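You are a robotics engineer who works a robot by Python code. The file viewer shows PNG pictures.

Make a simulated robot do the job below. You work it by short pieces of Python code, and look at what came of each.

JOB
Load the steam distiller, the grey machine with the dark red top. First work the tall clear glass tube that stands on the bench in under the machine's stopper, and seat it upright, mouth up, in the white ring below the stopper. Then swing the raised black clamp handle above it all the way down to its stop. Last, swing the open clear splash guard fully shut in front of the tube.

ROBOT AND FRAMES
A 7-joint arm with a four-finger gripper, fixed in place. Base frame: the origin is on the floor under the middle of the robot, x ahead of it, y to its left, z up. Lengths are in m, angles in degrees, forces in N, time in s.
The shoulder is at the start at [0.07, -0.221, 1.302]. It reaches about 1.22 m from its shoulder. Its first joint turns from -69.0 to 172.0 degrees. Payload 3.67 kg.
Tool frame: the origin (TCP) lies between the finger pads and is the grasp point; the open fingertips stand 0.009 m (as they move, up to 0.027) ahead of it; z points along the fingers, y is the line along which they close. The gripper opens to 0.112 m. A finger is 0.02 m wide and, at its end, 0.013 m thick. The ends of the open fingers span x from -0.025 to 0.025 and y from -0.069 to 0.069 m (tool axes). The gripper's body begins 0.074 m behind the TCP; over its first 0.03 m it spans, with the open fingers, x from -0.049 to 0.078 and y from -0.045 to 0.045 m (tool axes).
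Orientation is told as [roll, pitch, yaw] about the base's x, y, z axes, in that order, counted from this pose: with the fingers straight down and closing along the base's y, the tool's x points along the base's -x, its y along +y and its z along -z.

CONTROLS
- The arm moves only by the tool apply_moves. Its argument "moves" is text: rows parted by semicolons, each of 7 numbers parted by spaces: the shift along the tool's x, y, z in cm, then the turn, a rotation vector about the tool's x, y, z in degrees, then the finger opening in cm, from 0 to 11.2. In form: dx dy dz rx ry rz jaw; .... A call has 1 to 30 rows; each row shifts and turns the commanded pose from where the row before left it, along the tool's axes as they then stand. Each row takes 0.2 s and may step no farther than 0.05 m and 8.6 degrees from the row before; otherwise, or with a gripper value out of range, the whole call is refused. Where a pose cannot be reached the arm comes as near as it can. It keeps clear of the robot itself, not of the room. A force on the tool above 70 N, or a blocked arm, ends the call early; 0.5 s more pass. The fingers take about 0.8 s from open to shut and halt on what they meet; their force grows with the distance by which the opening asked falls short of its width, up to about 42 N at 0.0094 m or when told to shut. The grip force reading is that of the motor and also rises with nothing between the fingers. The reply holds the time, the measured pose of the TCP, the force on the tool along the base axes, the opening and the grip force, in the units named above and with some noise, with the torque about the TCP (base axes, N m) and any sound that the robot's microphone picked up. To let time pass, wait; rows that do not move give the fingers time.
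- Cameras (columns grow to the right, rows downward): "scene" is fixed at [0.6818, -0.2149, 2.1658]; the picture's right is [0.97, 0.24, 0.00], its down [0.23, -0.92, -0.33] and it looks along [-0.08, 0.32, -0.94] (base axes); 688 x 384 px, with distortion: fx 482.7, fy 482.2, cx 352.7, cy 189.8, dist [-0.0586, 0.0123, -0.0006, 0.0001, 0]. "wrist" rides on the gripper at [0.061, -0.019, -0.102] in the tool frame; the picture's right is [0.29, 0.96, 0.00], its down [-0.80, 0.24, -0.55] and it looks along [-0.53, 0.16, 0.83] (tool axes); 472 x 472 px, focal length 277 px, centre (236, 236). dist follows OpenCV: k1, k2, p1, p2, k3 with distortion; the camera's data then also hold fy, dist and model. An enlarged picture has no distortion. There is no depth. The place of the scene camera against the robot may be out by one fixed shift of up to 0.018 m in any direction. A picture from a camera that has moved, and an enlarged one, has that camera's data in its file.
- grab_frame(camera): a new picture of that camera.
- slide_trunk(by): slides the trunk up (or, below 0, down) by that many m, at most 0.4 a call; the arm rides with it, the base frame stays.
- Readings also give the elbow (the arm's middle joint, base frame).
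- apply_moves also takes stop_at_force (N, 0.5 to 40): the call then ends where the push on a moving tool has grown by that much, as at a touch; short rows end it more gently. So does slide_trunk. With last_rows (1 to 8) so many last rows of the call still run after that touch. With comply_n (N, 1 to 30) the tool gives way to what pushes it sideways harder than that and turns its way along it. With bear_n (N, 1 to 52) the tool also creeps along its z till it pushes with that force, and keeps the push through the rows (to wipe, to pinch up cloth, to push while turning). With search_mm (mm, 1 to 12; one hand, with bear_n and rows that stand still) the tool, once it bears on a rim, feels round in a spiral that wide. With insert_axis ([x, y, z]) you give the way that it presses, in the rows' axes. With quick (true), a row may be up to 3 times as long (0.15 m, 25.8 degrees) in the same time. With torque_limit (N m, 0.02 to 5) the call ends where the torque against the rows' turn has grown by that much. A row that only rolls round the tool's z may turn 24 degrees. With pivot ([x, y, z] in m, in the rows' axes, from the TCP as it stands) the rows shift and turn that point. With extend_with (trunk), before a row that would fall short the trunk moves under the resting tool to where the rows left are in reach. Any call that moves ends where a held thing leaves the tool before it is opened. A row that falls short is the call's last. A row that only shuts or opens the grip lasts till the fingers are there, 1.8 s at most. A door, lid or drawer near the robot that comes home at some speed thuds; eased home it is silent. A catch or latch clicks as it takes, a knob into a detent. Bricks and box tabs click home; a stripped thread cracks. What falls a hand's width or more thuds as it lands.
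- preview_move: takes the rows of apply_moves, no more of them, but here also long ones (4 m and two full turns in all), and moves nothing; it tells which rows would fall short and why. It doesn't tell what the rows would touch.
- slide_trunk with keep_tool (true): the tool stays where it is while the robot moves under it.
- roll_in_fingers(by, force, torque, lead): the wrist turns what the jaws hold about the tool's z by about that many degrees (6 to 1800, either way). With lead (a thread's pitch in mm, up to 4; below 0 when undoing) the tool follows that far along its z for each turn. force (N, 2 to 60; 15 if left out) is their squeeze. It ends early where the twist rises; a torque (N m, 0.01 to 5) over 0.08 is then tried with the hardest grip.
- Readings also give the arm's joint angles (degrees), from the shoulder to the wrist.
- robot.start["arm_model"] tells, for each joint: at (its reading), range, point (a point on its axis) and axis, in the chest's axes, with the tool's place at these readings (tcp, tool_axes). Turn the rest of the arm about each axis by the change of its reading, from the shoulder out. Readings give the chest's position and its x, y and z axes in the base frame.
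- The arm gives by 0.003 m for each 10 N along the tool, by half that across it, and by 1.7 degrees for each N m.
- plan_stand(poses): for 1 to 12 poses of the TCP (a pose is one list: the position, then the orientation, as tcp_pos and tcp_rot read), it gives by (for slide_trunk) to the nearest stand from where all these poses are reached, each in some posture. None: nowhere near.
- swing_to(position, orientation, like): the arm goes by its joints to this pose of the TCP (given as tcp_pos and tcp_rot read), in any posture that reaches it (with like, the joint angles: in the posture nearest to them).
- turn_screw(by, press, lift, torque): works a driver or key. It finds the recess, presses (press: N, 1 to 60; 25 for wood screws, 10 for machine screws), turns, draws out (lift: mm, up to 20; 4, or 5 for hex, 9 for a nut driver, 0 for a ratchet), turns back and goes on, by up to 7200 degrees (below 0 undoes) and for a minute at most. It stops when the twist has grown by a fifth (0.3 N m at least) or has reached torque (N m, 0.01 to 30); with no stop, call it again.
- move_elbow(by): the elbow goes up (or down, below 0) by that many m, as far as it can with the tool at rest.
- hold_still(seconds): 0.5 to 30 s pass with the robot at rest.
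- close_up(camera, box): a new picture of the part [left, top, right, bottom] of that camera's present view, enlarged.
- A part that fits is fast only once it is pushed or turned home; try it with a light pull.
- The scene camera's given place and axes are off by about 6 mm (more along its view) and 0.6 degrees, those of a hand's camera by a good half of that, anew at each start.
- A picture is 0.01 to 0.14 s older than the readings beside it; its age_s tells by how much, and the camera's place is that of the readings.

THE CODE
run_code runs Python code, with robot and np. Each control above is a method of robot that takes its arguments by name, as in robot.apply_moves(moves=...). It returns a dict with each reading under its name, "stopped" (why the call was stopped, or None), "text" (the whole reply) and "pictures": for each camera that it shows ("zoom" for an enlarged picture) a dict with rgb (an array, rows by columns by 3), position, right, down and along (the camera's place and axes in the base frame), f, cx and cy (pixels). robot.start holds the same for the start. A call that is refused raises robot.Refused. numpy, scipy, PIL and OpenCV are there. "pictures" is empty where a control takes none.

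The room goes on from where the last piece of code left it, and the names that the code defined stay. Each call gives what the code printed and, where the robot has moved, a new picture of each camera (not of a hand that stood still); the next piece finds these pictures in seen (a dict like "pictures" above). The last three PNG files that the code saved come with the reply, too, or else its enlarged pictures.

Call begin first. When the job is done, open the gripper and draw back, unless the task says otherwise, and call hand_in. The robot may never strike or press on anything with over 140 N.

Request:
begin()

```text
The code runs in /workdir/runs/start0.
t: 0.0
tcp_pos: [0.4356, 0.0632, 1.6993]
tcp_rot: [0.0, -0.1, -0.1]
ft_force: [0.2, -0.2, -0.1]
ft_torque: [0.02, 0.0, 0.02]
width: 0.1118
finger_force: 0.0
joint angles: [157.9, 19.3, 78.2, 87.5, -26.5, -105.0, 70.3]
elbow: [0.269, -0.3587, 1.7634]
trunk travel left (down, up): [-0.75, 0.09]
chest position: [0.0005, -0.0006, 1.3029]
chest axes: [[1.0, -0.0004, -0.0001], [0.0004, 1.0, 0.0003], [0.0001, -0.0003, 1.0]]
at 0 s; pictures: scene, wrist
```

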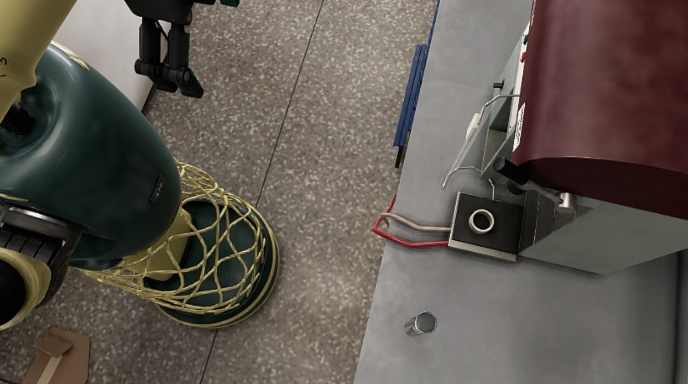

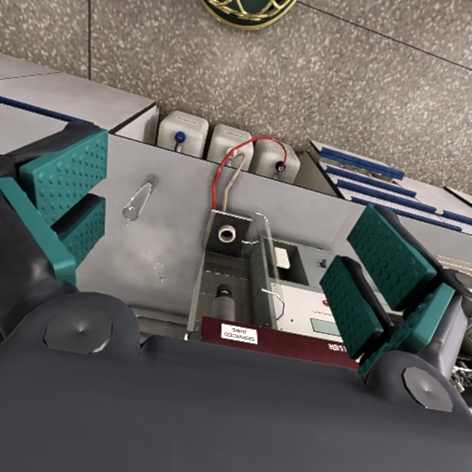

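```python
print(robot.start.keys())
print(robot.start["arm_model"])
for k,v in robot.start["pictures"].items():
    print(k,{a:b for a,b in v.items() if a!='rgb'})
from PIL import Image
def save(p,name): Image.fromarray(p['rgb']).save(name)
a=robot.close_up(camera="scene",box=[370,60,620,290]); save(a['pictures']['zoom'],'a.png')
print({k:v for k,v in a['pictures']['zoom'].items() if k!='rgb'}, a['pictures']['zoom']['rgb'].shape)
b=robot.close_up(camera="wrist",box=[180,190,350,360]); save(b['pictures']['zoom'],'b.png')
c=robot.close_up(camera="scene",box=[380,290,470,360]); save(c['pictures']['zoom'],'c.png')
```

```text
dict_keys(['stopped', 'text', 't', 'tcp_pos', 'tcp_rot', 'ft_force', 'ft_torque', 'width', 'finger_force', 'joint angles', 'elbow', 'trunk travel left (down, up)', 'chest position', 'chest axes', 'pictures', 'arm_model'])
{'at': [157.86, 19.25, 78.19, 87.5, -26.54, -105.04, 70.27], 'range': [[-66.0, 170.0], [-23.0, 147.0], [-147.0, 147.0], [2.0, 144.0], [-164.0, 164.0], [-115.0, 115.0], [-172.0, 172.0]], 'point': [[0.0699, -0.1358, 0.0001], [0.0699, -0.2212, 0.0001], [0.1253, -0.2726, 0.1366], [0.2662, -0.3587, 0.463], [0.3289, -0.2326, 0.5345], [0.4354, 0.064, 0.6192], [0.4354, 0.064, 0.5642]], 'axis': [[0.0, -1.0, 0.0003], [0.9263, -0.0001, -0.3768], [0.3557, -0.3295, 0.8746], [-0.8812, 0.1934, 0.4313], [0.3265, 0.9089, 0.2595], [0.9411, -0.3381, 0.0002], [0.0002, -0.0001, -1.0]], 'slides': [False, False, False, False, False, False, False], 'tcp': [0.4355, 0.064, 0.3977], 'tool_axes': [[-1.0, 0.0006, -0.0002], [0.0006, 1.0, -0.0001], [0.0002, -0.0001, -1.0]]}
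scene {'position': array([ 0.6818, -0.2149,  2.1658]), 'right': array([0.97  , 0.2432, 0.    ]), 'down': array([ 0.2297, -0.9164, -0.3276]), 'along': array([-0.0797,  0.3178, -0.9448]), 'f': 482.7, 'cx': 352.7, 'cy': 189.8, 'fy': 482.2, 'dist': array([-0.0586,  0.0123, -0.0006,  0.0001,  0.    ]), 'model': 'radial', 'age_s': 0.05}
wrist {'position': array([0.3756, 0.0432, 1.8023]), 'right': array([-2.866e-01,  9.581e-01, -4.000e-04]), 'down': array([0.7981, 0.2389, 0.5533]), 'along': array([ 0.5302,  0.1582, -0.8331]), 'f': 277.4, 'cx': 236.0, 'cy': 236.0, 'age_s': 0.032}
{'position': array([ 0.6818, -0.2149,  2.1658]), 'right': array([0.97  , 0.2432, 0.    ]), 'down': array([ 0.2297, -0.9164, -0.3276]), 'along': array([-0.0797,  0.3178, -0.9448]), 'f': 785.1, 'cx': 107.9, 'cy': 215.5, 'age_s': 0.05} (382, 688, 3)
at 0 s; pictures: a.png, b.png, c.png
```

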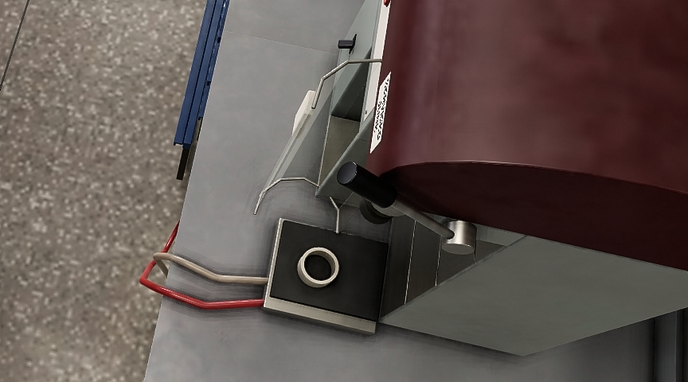

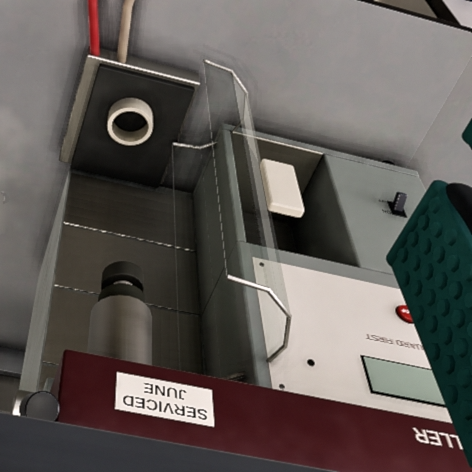

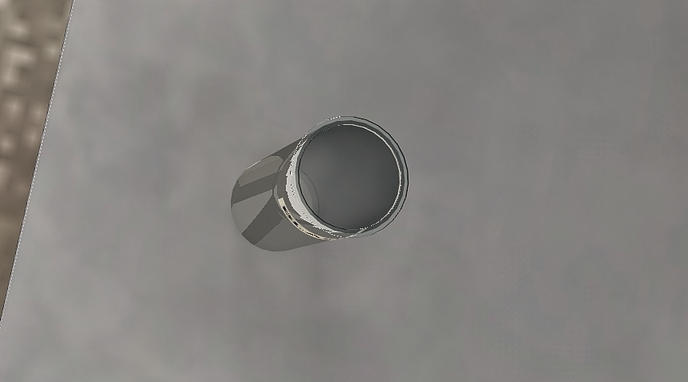

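```python
import cv2
from scipy.spatial.transform import Rotation as Rot
np.set_printoptions(precision=4,suppress=True)
def ray(p,u,v):
    fy=p.get('fy',p['f'])
    if 'dist' in p and p['dist'] is not None:
        K=np.array([[p['f'],0,p['cx']],[0,fy,p['cy']],[0,0,1.]])
        x,y=cv2.undistortPoints(np.array([[[u,v]]],float),K,np.array(p['dist'],float))[0,0]
    else:
        x,y=(u-p['cx'])/p['f'],(v-p['cy'])/fy
    d=np.array(p['along'])+x*np.array(p['right'])+y*np.array(p['down'])
    return np.array(p['position'],float),d/np.linalg.norm(d)
def proj(p,X):
    X=np.atleast_2d(X)-p['position']
    c=np.stack([X@p['right'],X@p['down'],X@p['along']],1)
    x=c[:,0]/c[:,2];y=c[:,1]/c[:,2]
    if 'dist' in p and p['dist'] is not None:
        k1,k2,p1,p2,k3=p['dist'];r2=x*x+y*y
        f=1+k1*r2+k2*r2**2+k3*r2**3
        x,y=x*f+2*p1*x*y+p2*(r2+2*x*x),y*f+p1*(r2+2*y*y)+2*p2*x*y
    return np.stack([p['f']*x+p['cx'],p.get('fy',p['f'])*y+p['cy']],1)
def tri(*obs):
    A=np.zeros((3,3));b=np.zeros(3);rs=[]
    for p,u,v in obs:
        o,d=ray(p,u,v);M=np.eye(3)-np.outer(d,d);A+=M;b+=M@o;rs.append((o,M))
    X=np.linalg.solve(A,b)
    return X,[round(float(np.linalg.norm(M@(X-o))),4) for o,M in rs]
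def onz(p,u,v,z):
    o,d=ray(p,u,v);return o+d*(z-o[2])/d[2]
def onplane(p,u,v,ax,val):
    o,d=ray(p,u,v);return o+d*(val-o[ax])/d[ax]
S0=robot.start['pictures']['scene'];W0=robot.start['pictures']['wrist']
A0=a['pictures']['zoom'];B0=b['pictures']['zoom'];C0=c['pictures']['zoom']
print('ring',tri((A0,318,266),(B0,130,121)))
print('tube top',tri((C0,352,176),(W0,130,213)))
print('tube bot',tri((C0,276,205),(W0,151,180)))
print('guard bot tip',tri((A0,255,213),(B0,206,60)))
print('guard top tip',tri((A0,314,108),(B0,227,277)))
print('tray corner',tri((A0,279,219),(B0,199,82)))
print('tray corner2',tri((A0,264,309),(B0,88,56)))
print('hub',tri((A0,461,237),(B0,38,403)))
```

```text
ring (array([0.9204, 0.1794, 0.9564]), [0.0116, 0.0116])
tube top (array([ 0.8091, -0.1211,  1.1456]), [0.0075, 0.0075])
tube bot (array([ 0.8055, -0.1211,  0.9243]), [0.0081, 0.0081])
guard bot tip (array([0.8083, 0.2467, 0.9491]), [0.0106, 0.0106])
guard top tip (array([0.8128, 0.2459, 1.3274]), [0.0103, 0.0103])
tray corner (array([0.8506, 0.2526, 0.9317]), [0.0107, 0.0107])
tray corner2 (array([0.8549, 0.1011, 0.9292]), [0.0076, 0.0076])
hub (array([0.9872, 0.1189, 1.3549]), [0.0076, 0.0076])
at 0 s; pictures: none, as the robot has not moved
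```

```python
R0=np.diag([-1.,1,-1])
def rpy2R(r): return Rot.from_euler('xyz',r,degrees=True).as_matrix()@R0
def R2rpy(R): return Rot.from_matrix(R@R0.T).as_euler('xyz',degrees=True)
def frame(z,xhint):
    z=np.array(z,float);z/=np.linalg.norm(z);x=np.array(xhint,float);x=x-z*(x@z);x/=np.linalg.norm(x)
    return np.stack([x,np.cross(z,x),z],1)
def hz(yaw,down=0,up=True):
    y,d=np.radians([yaw,down])
    return frame([np.cos(y)*np.cos(d),np.sin(y)*np.cos(d),-np.sin(d)],[0,0,1 if up else -1])
ST={}
def upd(r,show=True):
    ST['p']=np.array(r['tcp_pos'],float);ST['R']=rpy2R(r['tcp_rot']);ST['r']=r
    if show: print('t',r['t'],'p',ST['p'],'z',ST['R'][:,2],'x',ST['R'][:,0],'F',r['ft_force'],'T',r['ft_torque'],'w',r['width'],'g',r['finger_force'],'\n  J',r['joint angles'],'elb',r['elbow'],'stop',r['stopped'])
    return r
upd(robot.start)
def mkrows(p0,R0_,way,jaw,step=0.03,ang=6):
    rows=[];p=np.array(p0,float);R=R0_.copy()
    for (p1,R1) in way:
        p1=np.array(p1,float)
        rv=Rot.from_matrix(R.T@R1).as_rotvec()
        n=max(1,int(np.ceil(max(np.linalg.norm(p1-p)/step,np.degrees(np.linalg.norm(rv))/ang)-1e-9)))
        dp=(p1-p)/n;dR=Rot.from_rotvec(rv/n).as_matrix()
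        for i in range(n):
            rows.append(list(R.T@dp*100)+list(np.degrees(rv/n))+[jaw]);R=R@dR
        p=p1;R=R1
    return rows
def fmt(rows): return '; '.join(' '.join('%.4f'%v for v in r) for r in rows)
def prev(way,jaw=11.2):
    r=robot.preview_move(moves=fmt(mkrows(ST['p'],ST['R'],way,jaw,step=0.3,ang=40)));print(r['text']);return r
for up in (True,False):
    R=hz(10,0,up);print(up,R2rpy(R))
    prev([([0.55,0.1,1.35],R)])
    print(robot.plan_stand(poses=[[0.55,0.1,1.35]+list(R2rpy(R)),[0.81,-0.12,1.05]+list(R2rpy(R)),[0.92,0.18,1.08]+list(R2rpy(R))])['text'])
```

```text
t 0.0 p [0.4356 0.0632 1.6993] z [ 0.0017 -0.     -1.    ] x [-1.      0.0017 -0.0017] F [0.2, -0.2, -0.1] T [0.02, 0.0, 0.02] w 0.1118 g 0.0 
  J [157.9, 19.3, 78.2, 87.5, -26.5, -105.0, 70.3] elb [0.269, -0.3587, 1.7634] stop None
solution.py:74: UserWarning: Gimbal lock detected. Setting third angle to zero since it is not possible to uniquely determine all angles.
True [170.  90.   0.]
would fall short: row 3, 4, 5 (row 3: joint 1, 7 at its end (1 is at the shoulder); short by 0.018 m and 9.0 degrees; another posture of the arm reaches the last pose; with extend_with the robot looks for a place from which the rows are in reach)
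by: 0.0
False [ 10. -90.   0.]
every row is in reach
by: 0.0
at 0 s; pictures: scene, wrist
```

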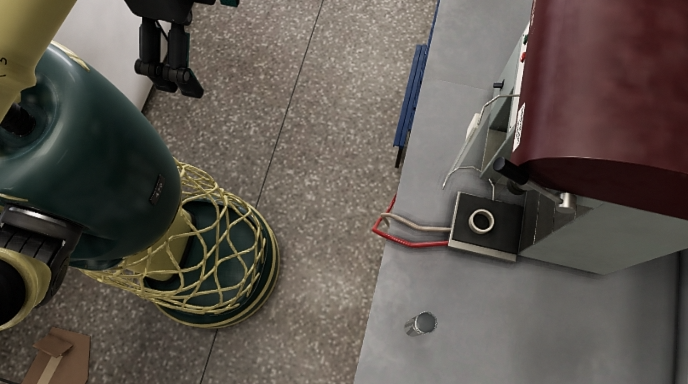

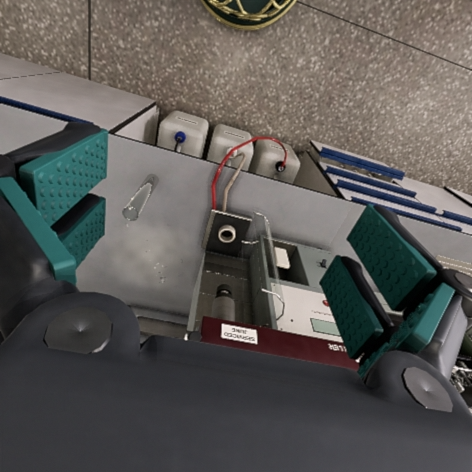

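```python
import warnings; warnings.filterwarnings('ignore')
from scipy.optimize import least_squares
AM=robot.start['arm_model']
def fk(q,chest=None,pts=False):
    if chest is None: chest=np.array(ST['r']['chest position'])
    R=np.eye(3);t=np.zeros(3);P=[]
    for i in range(7):
        a=np.array(AM['axis'][i]);a=a/np.linalg.norm(a);p=np.array(AM['point'][i])
        P.append(R@p+t+chest)
        Ri=Rot.from_rotvec(a*np.radians(q[i]-AM['at'][i])).as_matrix()
        t=R@(p-Ri@p)+t;R=R@Ri
    X=R@np.array(AM['tcp'])+t+chest;RR=R@np.array(AM['tool_axes']).T
    return (X,RR,np.array(P)) if pts else (X,RR)
RG=np.array(AM['range'])
def ik(p,R,q0,chest=None,w=0.003):
    mid=RG.mean(1);half=(RG[:,1]-RG[:,0])/2
    def f(q):
        X,RR=fk(q,chest)
        return np.r_[(X-p)*10,Rot.from_matrix(R.T@RR).as_rotvec()*3,w*((q-mid)/half)**2*5]
    s=least_squares(f,np.clip(q0,RG[:,0]+1,RG[:,1]-1),bounds=(RG[:,0],RG[:,1]))
    return s.x,np.linalg.norm(s.fun[:6])
rng=np.random.default_rng(0)
def sols(p,R,n=12,chest=None):
    out=[]
    for i in range(n):
        q,e=ik(np.array(p),R,rng.uniform(RG[:,0],RG[:,1]),chest)
        if e<0.01 and not any(np.abs(q-o).max()<15 for o in out): out.append(q)
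    return out
print(fk(robot.start['joint angles']))
for up in (True,False):
  for p in ([0.55,0.1,1.3],[0.81,-0.12,1.05],[0.92,0.18,1.08]):
    for q in sols(p,hz(15,0,up),8): print(up,p,q.round(0),fk(q,pts=True)[2][3].round(2))
```

```text
(array([0.4357, 0.0632, 1.7011]), array([[-1.    ,  0.0011,  0.0006],
       [ 0.0011,  1.    ,  0.0017],
       [-0.0006,  0.0017, -1.    ]]))
True [0.81, -0.12, 1.05] [ 84.  48.  66. 117. 149. -61. -63.] [ 0.44 -0.59  1.25]
True [0.81, -0.12, 1.05] [ 71.  51.  82. 117. -31.  57. 107.] [ 0.41 -0.6   1.18]
True [0.92, 0.18, 1.08] [ 71.  16.  90.  90. 159. -61. -84.] [ 0.55 -0.33  1.14]
True [0.92, 0.18, 1.08] [ 73.  16.  87.  90. -21.  61.  99.] [ 0.56 -0.33  1.15]
False [0.81, -0.12, 1.05] [ 72.  50.  81. 117. 149. -57. 108.] [ 0.41 -0.6   1.19]
False [0.81, -0.12, 1.05] [ 87.  47.  62. 117. -31.  63. -61.] [ 0.45 -0.58  1.27]
False [0.92, 0.18, 1.08] [ 86.  13.  70.  90. -15.  65. -67.] [ 0.58 -0.31  1.25]
False [0.92, 0.18, 1.08] [ 63.  15. 100.  90. 155. -57.  87.] [ 0.53 -0.32  1.08]
at 0 s; pictures: none, as the robot has not moved
```

```python
R=hz(25,0,True);p=np.array([0.56,-0.08,1.48])
for q0 in ([71,51,82,117,-31,57,107],[84,48,66,117,149,-61,-63]):
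    q,e=ik(p,R,np.array(q0,float),w=0.001);print(q.round(0),e,fk(q,pts=True)[2][3])
```

```text
[170.  43.  37. 144.  19.  43. 125.] 0.3506730699311856 [ 0.1673 -0.5622  1.6857]
[170.  36.  23. 144. 164. -47. -26.] 0.6776593518063447 [ 0.178  -0.5152  1.7202]
at 0 s; pictures: none, as the robot has not moved
```

```python
for p,yaw,dn in (([0.62,0.08,1.5],10,0),([0.62,0.12,1.45],5,0),([0.62,0.12,1.3],5,0),([0.62,0.12,1.2],5,0),([0.65,-0.12,1.08],0,0),([0.68,-0.18,1.08],20,0),([0.6,0.1,1.5],10,20)):
  for q0 in ([71,51,82,117,-31,57,107],[84,48,66,117,149,-61,-63]):
    q,e=ik(np.array(p),hz(yaw,dn),np.array(q0,float),w=0.001);print(p,yaw,q.round(0),round(e,3),fk(q,pts=True)[2][3].round(2))
```

```text
[0.62, 0.08, 1.5] 10 [127.  27.  84. 133.  33.  90. 103.] 0.0 [ 0.45 -0.43  1.59]
[0.62, 0.08, 1.5] 10 [  58.  -10.  146.  133.  164. -105. -160.] 0.0 [ 0.52 -0.11  1.06]
[0.62, 0.12, 1.45] 5 [127.  18.  79. 131.  32.  98. 111.] 0.0 [ 0.48 -0.35  1.6 ]
[0.62, 0.12, 1.45] 5 [  65.    1.  130.  131.  164. -109. -139.] 0.0 [ 0.55 -0.2   1.11]
[0.62, 0.12, 1.3] 5 [ 91.  18.  89. 134.   0. 111.  91.] 0.0 [ 0.58 -0.35  1.31]
[0.62, 0.12, 1.3] 5 [  56.   10.  116.  134.  156. -103. -127.] 0.0 [ 0.51 -0.28  1.03]
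[0.62, 0.12, 1.2] 5 [ 46.  14. 112. 132. -33.  95.  57.] 0.0 [ 0.45 -0.31  0.96]
[0.62, 0.12, 1.2] 5 [  46.   14.  111.  132.  147.  -96. -122.] 0.0 [ 0.45 -0.31  0.96]
[0.65, -0.12, 1.08] 0 [ 56.  50.  93. 137. -32.  87.  90.] 0.0 [ 0.37 -0.6   1.1 ]
[0.65, -0.12, 1.08] 0 [ 58.  50.  90. 137. 148. -87. -89.] 0.0 [ 0.38 -0.6   1.11]
[0.68, -0.18, 1.08] 20 [ 75.  66.  74. 134. -38.  54. 110.] 0.0 [ 0.3  -0.68  1.23]
[0.68, -0.18, 1.08] 20 [ 92.  62.  54. 134. 141. -60. -62.] 0.0 [ 0.34 -0.67  1.29]
[0.6, 0.1, 1.5] 10 [136.  25.  84. 127.  61.  81. 100.] 0.0 [ 0.41 -0.41  1.65]
[0.6, 0.1, 1.5] 10 [  57.  -20.  147.  129.  158. -115. -166.] 0.511 [ 0.49 -0.02  1.07]
at 0 s; pictures: none, as the robot has not moved
```

```python
R=hz(10,10);p=np.array([0.60,0.1,1.52])
q,e=ik(p,R,np.array([127,27,84,133,33,90,103.]),w=0.001);print(q,e)
r=upd(robot.swing_to(position=list(p),orientation=list(R2rpy(R)),like=list(q)));print(r['text'])
```

```text
[134.9244  25.2484  84.4878 129.3897  50.2595  85.027  102.439 ] 7.90909368536403e-06
t 6.1 p [0.6003 0.0994 1.5201] z [ 0.9689  0.1764 -0.1736] x [0.1715 0.0272 0.9848] F [-0.3, -0.5, 0.5] T [0.01, 0.02, 0.03] w 0.1118 g 0.2 
  J [135.5, 25.4, 84.1, 129.3, 50.5, 84.4, 102.7] elb [0.4103, -0.4106, 1.6442] stop None
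t: 6.1
tcp_pos: [0.6003, 0.0994, 1.5201]
tcp_rot: [-1.3, 80.0, -171.0]
ft_force: [-0.3, -0.5, 0.5]
ft_torque: [0.01, 0.02, 0.03]
width: 0.1118
finger_force: 0.2
joint angles: [135.5, 25.4, 84.1, 129.3, 50.5, 84.4, 102.7]
elbow: [0.4103, -0.4106, 1.6442]
trunk travel left (down, up): [-0.75, 0.09]
chest position: [0.0005, -0.0008, 1.3024]
chest axes: [[1.0, 0.0, -0.0001], [0.0, 1.0, 0.0004], [0.0001, -0.0004, 1.0]]
at 6 s; pictures: scene, wrist
```

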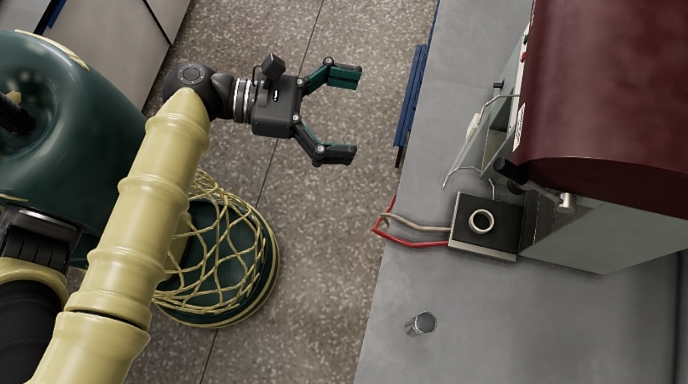

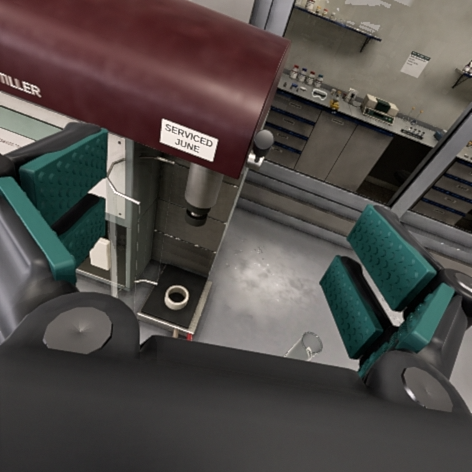

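```python
def zoom(box,name,cam='wrist'):
    z=robot.close_up(camera=cam,box=box)['pictures']['zoom'];save(z,name);return z
def go(way,jaw=None,step=0.03,ang=6,extra=0,show=True,**kw):
    if jaw is None: jaw=ST.get('jaw',11.2)
    ST['jaw']=jaw
    p0,Rr=ST.get('cp',ST['p']),ST.get('cR',ST['R'])
    rows=mkrows(p0,Rr,way,jaw,step,ang)+[[0,0,0,0,0,0,jaw]]*extra
    for i in range(0,len(rows),30):
        r=robot.apply_moves(moves=fmt(rows[i:i+30]),**kw);upd(r,show)
        if r['stopped']:
            ST.pop('cp',None);ST.pop('cR',None);print(r['text']);return r
    ST['cp']=np.array(way[-1][0],float);ST['cR']=way[-1][1]
    e=np.linalg.norm(ST['cp']-ST['p'])
    if e>0.003: print('ERR',ST['p']-ST['cp'],r['text'])
    return r
W1=seen['wrist']
Z1=zoom([90,110,300,350],'a.png')
Z1b=zoom([225,110,295,180],'b.png')
ST['cp']=p;ST['cR']=R
r=go([([0.64,0.1,1.30],hz(10,-10))])
W2=r['pictures']['wrist']
```

```text
t 8.1 p [0.6398 0.0995 1.2983] z [0.9702 0.1708 0.1719] x [-0.1688 -0.0328  0.9851] F [-0.8, -0.2, 0.0] T [0.03, -0.05, 0.02] w 0.1118 g 0.1 
  J [118.6, 14.8, 59.3, 134.5, 3.7, 103.9, 123.7] elb [0.5268, -0.3233, 1.5319] stop None
Traceback (most recent call last):
  File "code8", line 22, in <module>
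    W2=r['pictures']['wrist']
       ~~~~~~~~~~~~~^^^^^^^^^
KeyError: 'wrist'
at 8 s; pictures: scene, wrist, a.png, b.png
```

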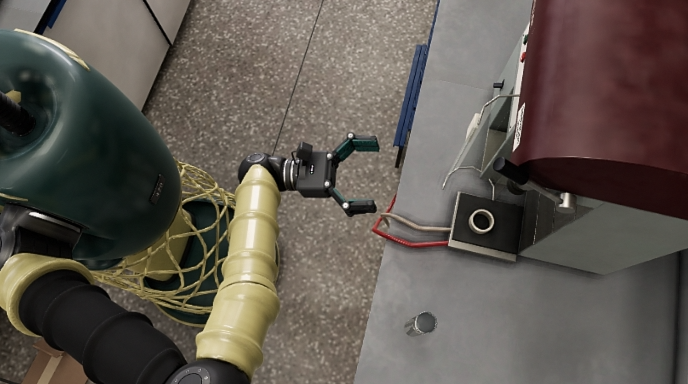

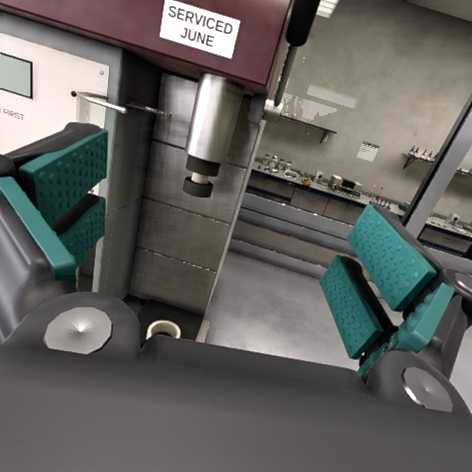

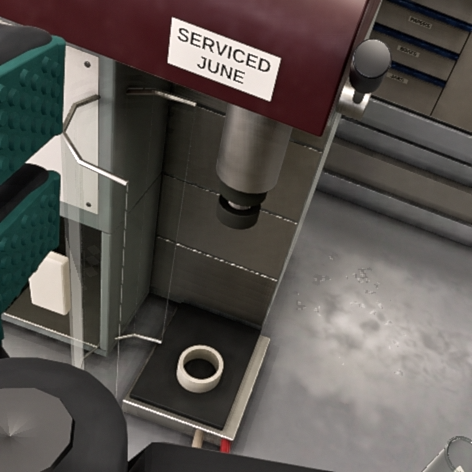

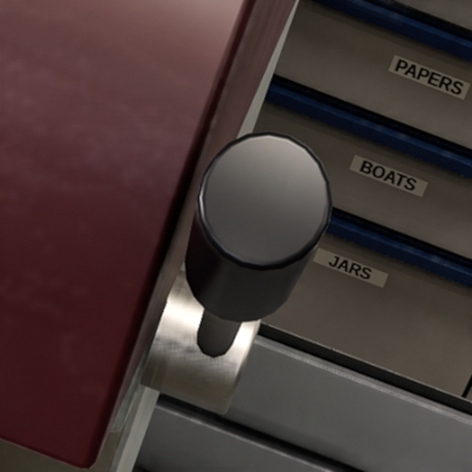

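```python
def grab(cam='wrist'): return robot.grab_frame(camera=cam)['pictures'][cam]
W2=seen['wrist']
Z2=zoom([150,110,250,210],'a.png')
Z2b=zoom([210,0,350,140],'b.png')
Z2c=zoom([40,50,180,190],'d.png')
r=go([([0.68,0.10,1.20],hz(20,-15))])
W3=grab()
Z3=zoom([150,60,300,210],'c.png')
```

```text
t 9.4 p [0.6786 0.0999 1.201 ] z [0.9055 0.335  0.2605] x [-0.2445 -0.09    0.9655] F [0.0, 0.1, 0.8] T [0.0, 0.03, 0.01] w 0.1118 g 0.1 
  J [111.8, 13.8, 46.4, 128.2, -18.2, 98.6, 131.8] elb [0.5522, -0.3214, 1.4695] stop None
at 9 s; pictures: scene, wrist, b.png, d.png, c.png
```

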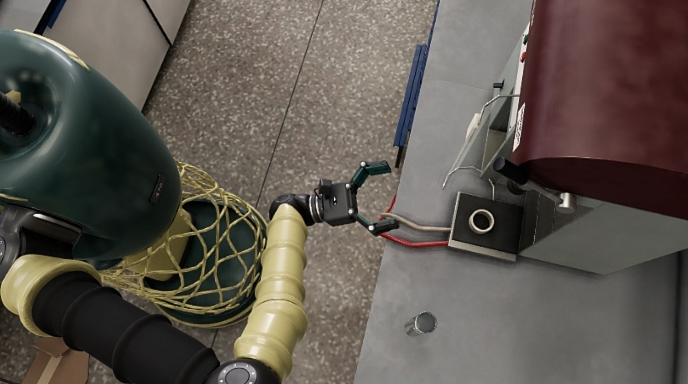

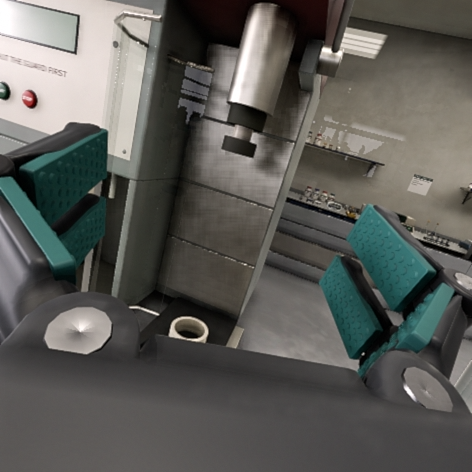

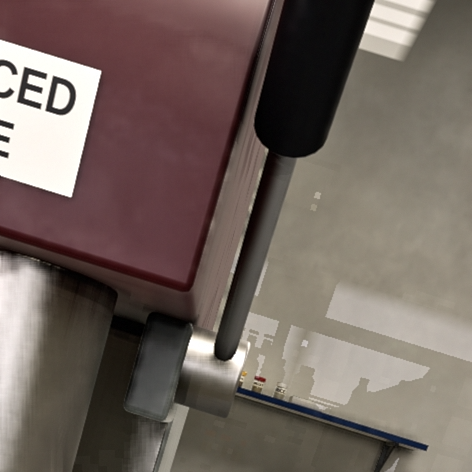

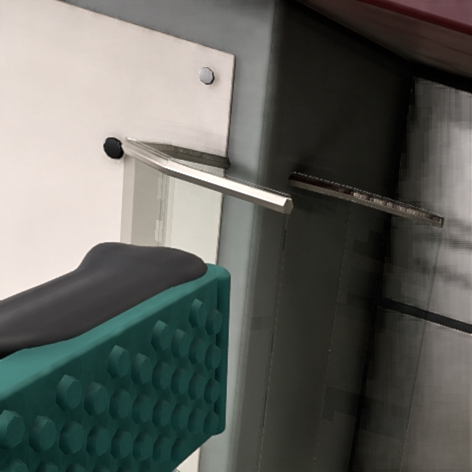

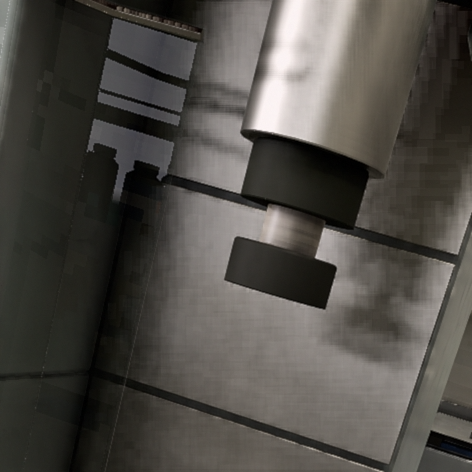

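```python
save(Z2,'a.png')
Z3r=zoom([150,290,230,370],'b.png')
Z3s=zoom([200,90,280,170],'c.png')
```

```text
at 9 s; pictures: a.png, b.png, c.png
```

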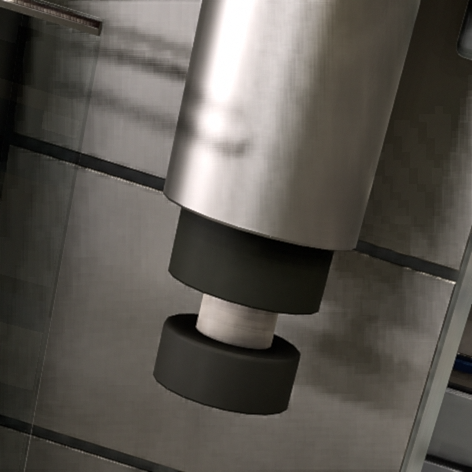

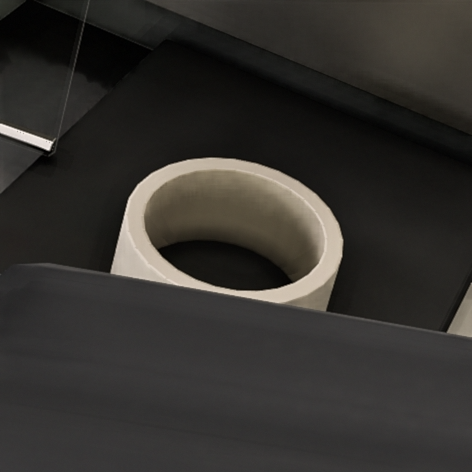

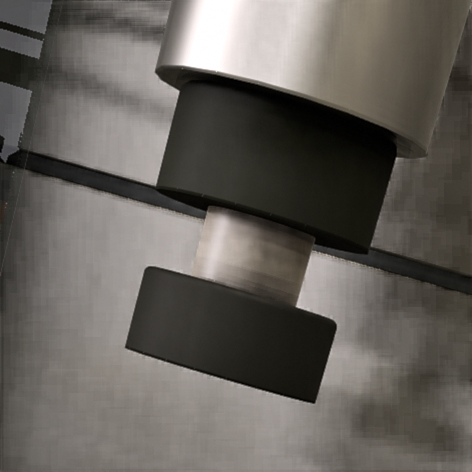

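```python
def fitcirc(obs,x0):
    def f(x):
        out=[]
        for p,pts,k in obs:
            th=np.linspace(0,2*np.pi,720)
            C=np.stack([x[0]+x[3+k]*np.cos(th),x[1]+x[3+k]*np.sin(th),x[2]+0*th],1)
            uv=proj(p,C)
            for q in pts:
                a=uv[:-1];b=uv[1:];d=b-a;t=np.clip(((q-a)*d).sum(1)/(d*d).sum(1),0,1)
                out.append(np.min(np.linalg.norm(a+d*t[:,None]-q,axis=1))/p['f']*np.linalg.norm(x[:3]-p['position'])*1000)
        return out
    s=least_squares(f,x0,x_scale=0.001,diff_step=None);return s.x,np.round(s.fun,1)
print('ring c',tri((Z3r,235,229),(Z1,200,363),(B0,130,120)))
print('ring c',tri((Z3r,235,229),(Z1,200,363)))
print('plug bottom',tri((Z3s,221,376),(Z2,221,392),(Z1,236,217)))
print('plug top',tri((Z3s,242,293),(Z2,232,343)))
print('collar bottom',tri((Z3s,262,221),(Z2,244,286)))
print('collar top',tri((Z3s,290,115),(Z2,258,216)))
print('label corner',tri((Z2b,101,70),(Z1,280,57)),tri((Z2b,79,197),(Z1,272,101)))
print('guard top tip',tri((Z2c,290,205),(Z1,126,183),(B0,227,277)))
print('guard top other end',tri((Z2c,441,221),(Z1,196,104),(Z3,200,35)))
for n,p_,a_,b_ in (('plug',Z3s,(126,348),(316,403)),('collar',Z3s,(157,188),(369,253)),('cyl',Z3s,(157,70),(425,155)),('neck',Z3s,(200,243),(306,272))):
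    o,d1=ray(p_,*a_);o,d2=ray(p_,*b_);print(n,np.arccos(d1@d2)*np.linalg.norm(np.array([0.93,0.17,1.23])-o))
```

```text
ring c (array([0.9216, 0.1714, 0.9505]), [0.0, 0.0052, 0.0053])
ring c (array([0.9335, 0.1745, 0.941 ]), [0.0, 0.0])
plug bottom (array([0.9277, 0.1743, 1.2235]), [0.0006, 0.0004, 0.0006])
plug top (array([0.9243, 0.1741, 1.2409]), [0.0002, 0.0002])
collar bottom (array([0.9352, 0.1769, 1.2567]), [0.0004, 0.0004])
collar top (array([0.9357, 0.1776, 1.2786]), [0.0001, 0.0001])
label corner (array([0.8703, 0.1612, 1.4298]), [0.0006, 0.0006]) (array([0.8693, 0.1585, 1.396 ]), [0.0003, 0.0003])
guard top tip (array([0.8162, 0.241 , 1.3161]), [0.0006, 0.0007, 0.0013])
guard top other end (array([0.9553, 0.2433, 1.3154]), [0.0008, 0.0017, 0.0014])
plug 0.043368212616545554
collar 0.04717675006014661
cyl 0.05832212614172686
neck 0.023601679168718623
at 9 s; pictures: none, as the robot has not moved
```

```python
r=go([([0.66,0.03,1.20],hz(-10,-5))])
W4=grab();save(W4,'a.png')
prev([([0.68,-0.12,1.15],hz(0,-5))])
r=go([([0.68,-0.12,1.15],hz(0,-5))])
W5=grab()
```

```text
t 11.9 p [0.6601 0.0289 1.1997] z [ 0.9814 -0.1713  0.0872] x [-0.086   0.0141  0.9962] F [-0.1, -0.2, -0.4] T [0.0, 0.03, 0.0] w 0.1118 g 0.1 
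  J [120.6, 4.7, 46.5, 130.5, 24.3, 114.6, 142.8] elb [0.53, -0.2343, 1.5451] stop None
every row is in reach
t 14.2 p [ 0.6795 -0.1201  1.1499] z [0.9965 0.     0.0837] x [-0.0837  0.0001  0.9965] F [-0.6, -0.2, 0.8] T [0.0, 0.04, 0.0] w 0.1118 g 0.1 
  J [123.2, 16.7, 24.6, 137.0, -2.1, 104.5, 150.1] elb [0.5066, -0.3571, 1.5451] stop None
at 14 s; pictures: scene, wrist, a.png
```

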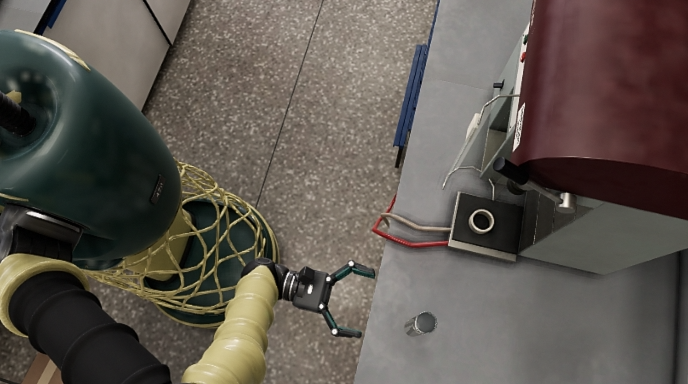

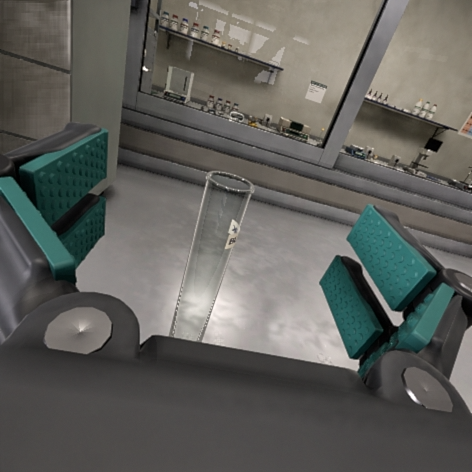

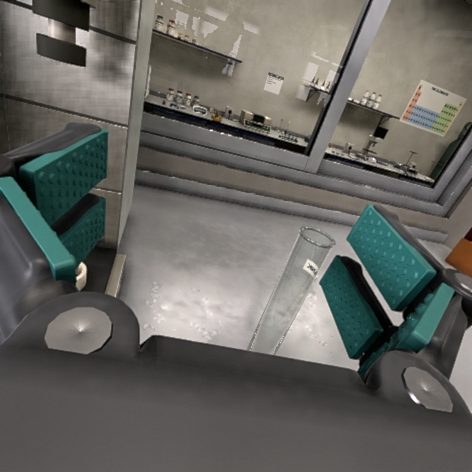

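```python
Z5=zoom([190,155,270,235],'a.png')
r=go([([0.69,-0.10,1.10],hz(0,15))])
W6=grab()
Z6=zoom([160,60,400,300],'b.png')
```

```text
t 16.2 p [ 0.6885 -0.1     1.0996] z [ 0.9668  0.0038 -0.2554] x [ 0.2554 -0.0027  0.9668] F [-0.1, 0.1, -0.3] T [0.0, 0.0, 0.02] w 0.1118 g 0.1 
  J [124.2, 18.5, 29.4, 135.6, 10.8, 84.8, 146.4] elb [0.4988, -0.3706, 1.5536] stop None
at 16 s; pictures: scene, wrist, a.png, b.png
```

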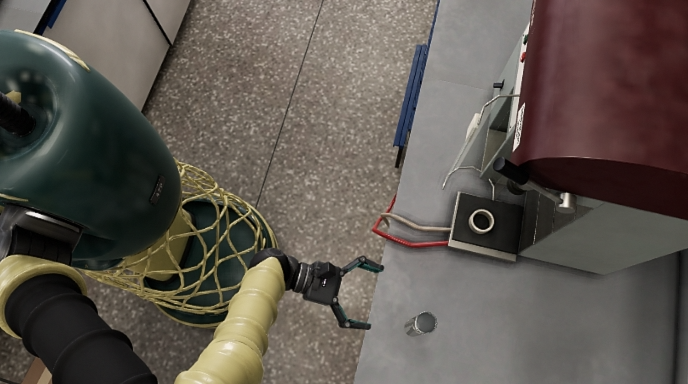

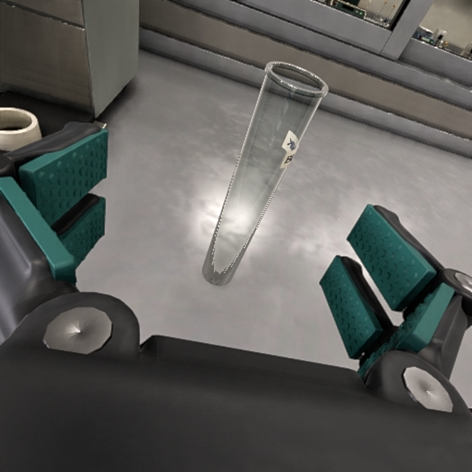

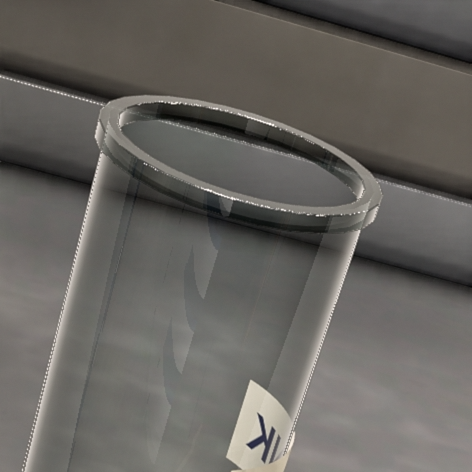

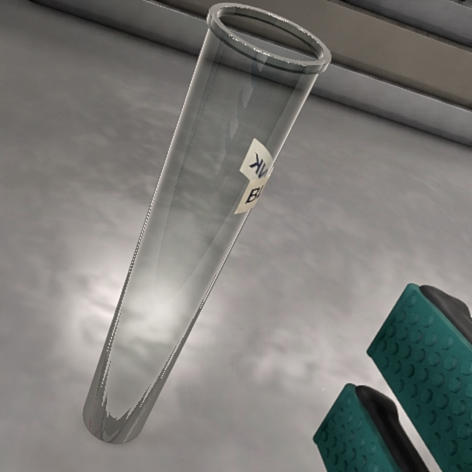

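```python
Z6t=zoom([255,40,335,120],'a.png')
Z6b=zoom([180,225,260,305],'b.png')
T,e=tri((Z5,241,155),(W4,317,237),(Z6,270,34),(W1,312,343));print(T,e)
T,e=tri((Z5,241,155),(W4,317,237),(Z6,270,34));print(T,e)
def width(p_,a_,b_,X):
    o,d1=ray(p_,*a_);o,d2=ray(p_,*b_);return 2*np.sin(np.arccos(d1@d2)/2)*np.linalg.norm(X-o)
print('rim',width(Z5,(99,115),(382,196),T),'inner',width(Z5,(119,119),(364,190),T),'body',width(Z5,(100,153),(359,231),T))
o,d=ray(Z6,114,420);s=(T[:2]-o[:2])@d[:2]/(d[:2]@d[:2]);B=o+s*d;print('bottom',B,width(Z6,(83,412),(144,428),B))
for z in (0.88,0.89,0.9,0.91): print(z,onz(Z6,114,420,z))
```

```text
[ 0.815  -0.127   1.1293] [0.0008, 0.0008, 0.0024, 0.0027]
[ 0.8159 -0.1264  1.1288] [0.0014, 0.0003, 0.0016]
rim 0.04490249585797995 inner 0.038942528805056165 body 0.04143569788919207
bottom [ 0.8155 -0.1279  0.8815] 0.04239346098722671
0.88 [ 0.8165 -0.1281  0.88  ]
0.89 [ 0.8097 -0.1266  0.89  ]
0.9 [ 0.803  -0.1251  0.9   ]
0.91 [ 0.7962 -0.1236  0.91  ]
at 16 s; pictures: a.png, b.png
```

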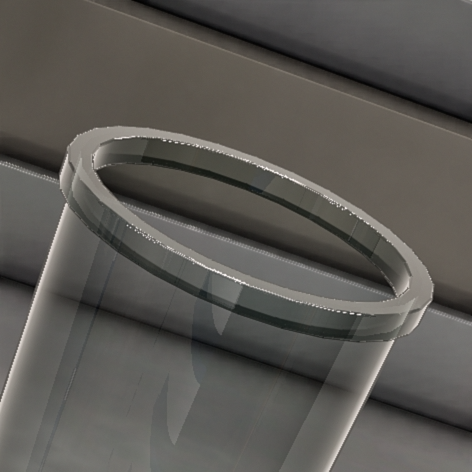

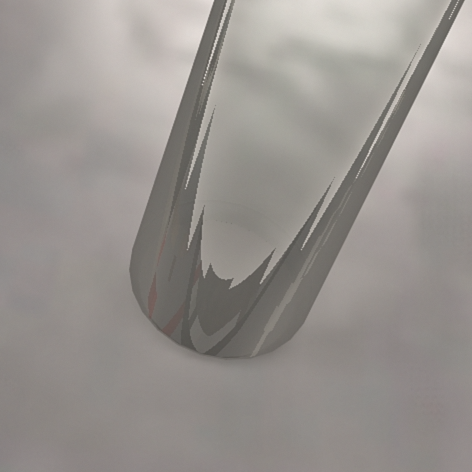

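```python
r=go([([0.70,0.05,1.10],hz(15,10)),([0.79,0.11,1.08],hz(25,10))])
W7=grab()
uv=proj(W7,[0.9335,0.1745,0.935])[0];print(uv)
Z7=zoom([int(uv[0]-50),int(uv[1]-50),int(uv[0]+50),int(uv[1]+50)],'a.png')
```

```text
t 18.6 p [0.7911 0.1116 1.0807] z [ 0.8962  0.4104 -0.1685] x [0.1536 0.0693 0.9857] F [0.3, 0.6, -0.6] T [0.01, 0.02, 0.0] w 0.1118 g 0.1 
  J [116.9, 6.1, 35.1, 114.5, -4.9, 67.1, 146.8] elb [0.5467, -0.254, 1.5092] stop None
[208.7544 229.7684]
at 19 s; pictures: scene, wrist, a.png
```

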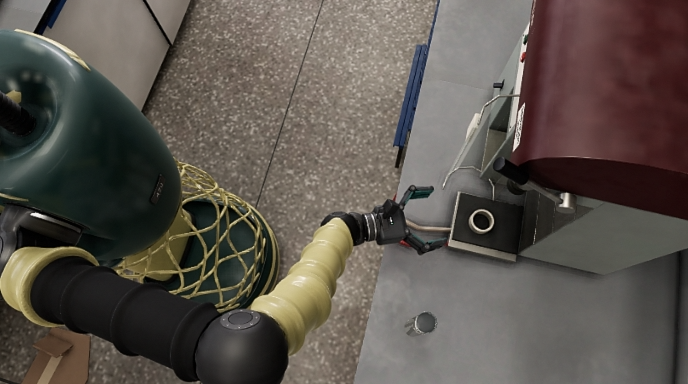

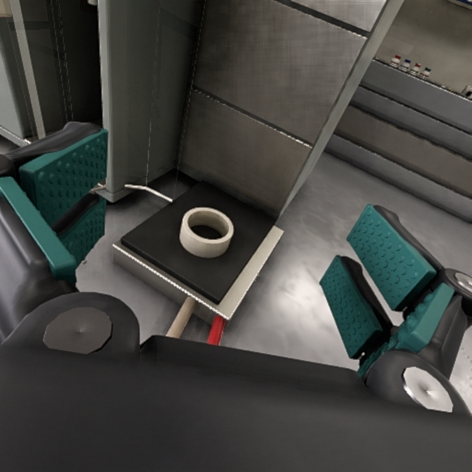

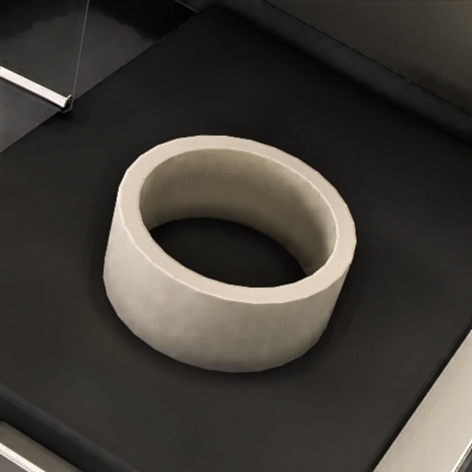

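```python
r=go([([0.78,0.12,1.16],hz(5,25))])
W8=grab()
uv=proj(W8,[0.9335,0.1745,0.935])[0];print(uv)
Z8=zoom([int(uv[0]-45),int(uv[1]-45),int(uv[0]+45),int(uv[1]+45)],'a.png')
i7=[(139,200),(152,170),(185,151),(230,149),(285,170),(325,205),(335,240),(320,270),(290,285),(250,287),(200,275),(158,245)]
o7=[(116,200),(135,160),(175,139),(225,135),(290,157),(340,197),(356,240),(340,278),(300,299),(250,303),(190,288),(135,245)]
i3=[(145,216),(160,184),(200,170),(260,178),(305,205),(326,245),(305,277),(250,290),(200,281),(160,253)]
o3=[(125,212),(150,174),(205,157),(270,166),(320,198),(343,245)]
x,res=fitcirc([(Z7,np.array(i7,float),0),(Z7,np.array(o7,float),1),(Z3r,np.array(i3,float),0),(Z3r,np.array(o3,float),1)],[0.933,0.174,0.941,0.024,0.03]);print(x,res)
```

```text
t 20.1 p [0.781  0.12   1.1621] z [ 0.9031  0.0849 -0.421 ] x [0.4197 0.0338 0.907 ] F [0.3, -0.9, -0.7] T [-0.01, -0.03, 0.01] w 0.1118 g 0.1 
  J [129.7, 0.9, 42.1, 114.1, 38.1, 60.5, 136.4] elb [0.4852, -0.205, 1.6152] stop None
[179.345  212.2005]
[0.9287 0.1742 0.9462 0.0246 0.0296] [0.4 0.8 1.  0.7 0.3 0.3 0.5 0.5 0.6 0.8 0.4 0.2 0.9 0.9 0.9 1.  0.2 0.2
 0.  0.5 0.8 0.7 0.3 0.1 0.9 0.7 1.  1.2 0.7 1.4 1.5 0.9 0.9 0.1 0.6 1.1
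 0.7 0.1 0.  1. ]
at 20 s; pictures: scene, wrist, a.png
```

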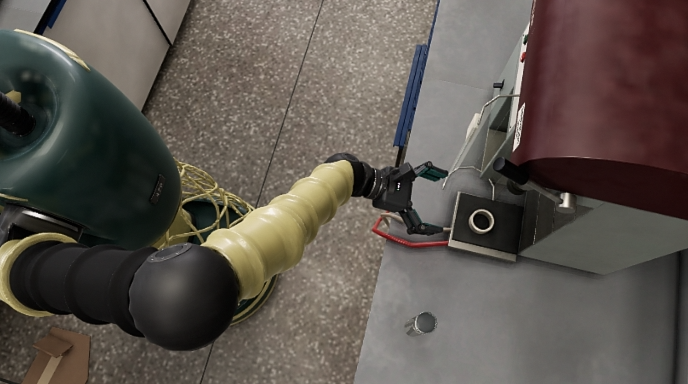

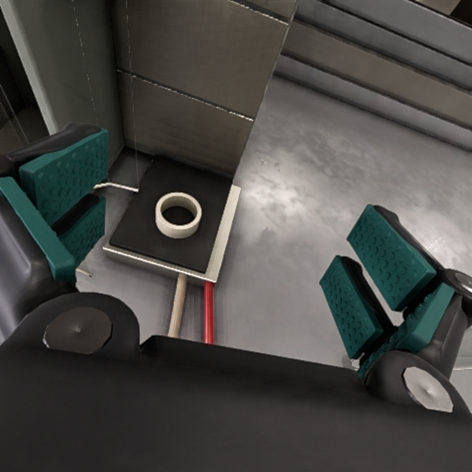

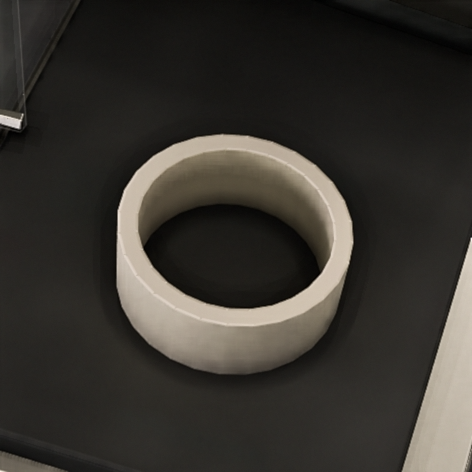

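```python
feat={
'ring':[(Z7,236.5,217.5),(Z8,235.5,228),(Z3r,235,229),(Z1,200,363),(B0,130,120)],
'gb':[(Z7,68,102),(Z8,20,121),(Z3r,52,146),(Z1,161,340),(B0,174,144)],
'tube':[(Z5,241,155),(W4,317,237),(Z6t,249,219),(W1,312,343),(W0,130,213)],
'plug':[(Z3s,221,376),(Z2,221,390)],
'gt':[(Z2c,290,205),(Z1,126,183),(B0,227,277)],
'ge':[(Z2c,441,221),(Z1,196,104),(Z3,200,35),(Z2,100,27)],
'l1':[(Z2b,101,70),(Z1,280,57),(B0,116,409)],
'l2':[(Z2b,79,197),(Z1,272,101),(B0,117,373)],
}
def cor(p,c):
    M=np.stack([p['right'],p['down'],p['along']],1);M2=M@Rot.from_rotvec(c[:3]).as_matrix()
    q=dict(p);q['right'],q['down'],q['along']=M2.T;q['position']=p['position']+M@c[3:];return q
names=list(feat);X0=np.array([tri(*feat[n])[0] for n in names])
def f(x):
    c=x[:6];out=list(c[:3]/np.radians(0.35))+list(c[3:]/0.003)
    for n,X in zip(names,x[6:].reshape(-1,3)):
        for p_,u,v in feat[n]:
            o,d=ray(cor(p_,c),u,v);e=(X-o)-d*((X-o)@d);out+=list(e/(0.0005+0.0015*np.linalg.norm(X-o)))
    return out
s=least_squares(f,np.r_[np.zeros(6),X0.ravel()]);CAL=s.x[:6];print(np.degrees(CAL[:3]),CAL[3:],s.cost)
for n,X,Y in zip(names,s.x[6:].reshape(-1,3),X0): print(n,X,Y,tri(*[(cor(p_,CAL),u,v) for p_,u,v in feat[n]])[1])
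```

```text
[-0.1773 -0.1667  0.2852] [ 0.0021 -0.0003  0.0026] 14.854804392672092
ring [0.9265 0.1725 0.9475] [0.9226 0.1722 0.9507] [0.0007, 0.0015, 0.0006, 0.0029, 0.0044]
gb [0.9549 0.2406 0.9256] [0.9534 0.2413 0.9267] [0.0008, 0.0015, 0.0004, 0.0005, 0.001]
tube [ 0.8158 -0.1284  1.1278] [ 0.8153 -0.128   1.1292] [0.0007, 0.0012, 0.0021, 0.0015, 0.0017]
plug [0.9339 0.1742 1.222 ] [0.9318 0.1756 1.2231] [0.0003, 0.0003]
gt [0.8182 0.2399 1.3155] [0.8162 0.241  1.3161] [0.0003, 0.0009, 0.0007]
ge [0.9566 0.2411 1.3144] [0.9552 0.2432 1.3156] [0.0008, 0.0012, 0.0015, 0.0007]
l1 [0.872  0.1589 1.4283] [0.8698 0.1605 1.4297] [0.0001, 0.0004, 0.0003]
l2 [0.8713 0.1568 1.3947] [0.8695 0.1585 1.396 ] [0.0007, 0.001, 0.0015]
at 20 s; pictures: none, as the robot has not moved
```

```python
def circ(c,r,n=120):
    th=np.linspace(0,2*np.pi,n);return np.array(c)+np.stack([r*np.cos(th),r*np.sin(th),0*th],1)
def overlay(p,curves,box=None,size=472,cal=True):
    q=cor(p,CAL) if cal else p
    h,w=p['rgb'].shape[:2]
    if box is None: box=[0,0,w,h]
    s=size/(box[2]-box[0])
    M=np.array([[s,0,-box[0]*s],[0,s,-box[1]*s]],float)
    im=cv2.warpAffine(p['rgb'],M,(size,int((box[3]-box[1])*s)),flags=cv2.INTER_CUBIC)
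    for C in curves:
        uv=(proj(q,C)-box[:2])*s
        for u,v in uv: cv2.circle(im,(int(round(u)),int(round(v))),1,(255,0,0),-1)
    return im
rc=[0.9265,0.1725,0.9475];cs=[circ(rc,0.0246,30),circ(rc,0.0296,30)]
im=np.vstack([np.hstack([overlay(Z7,cs),overlay(Z8,cs),overlay(Z3r,cs)]),np.hstack([overlay(Z1,cs,[160,325,240,405]),overlay(B0,cs,[90,80,170,160]),overlay(W2,cs,[135,305,195,365])])])
Image.fromarray(im).save('a.png')
```

```text
at 20 s; pictures: a.png
```

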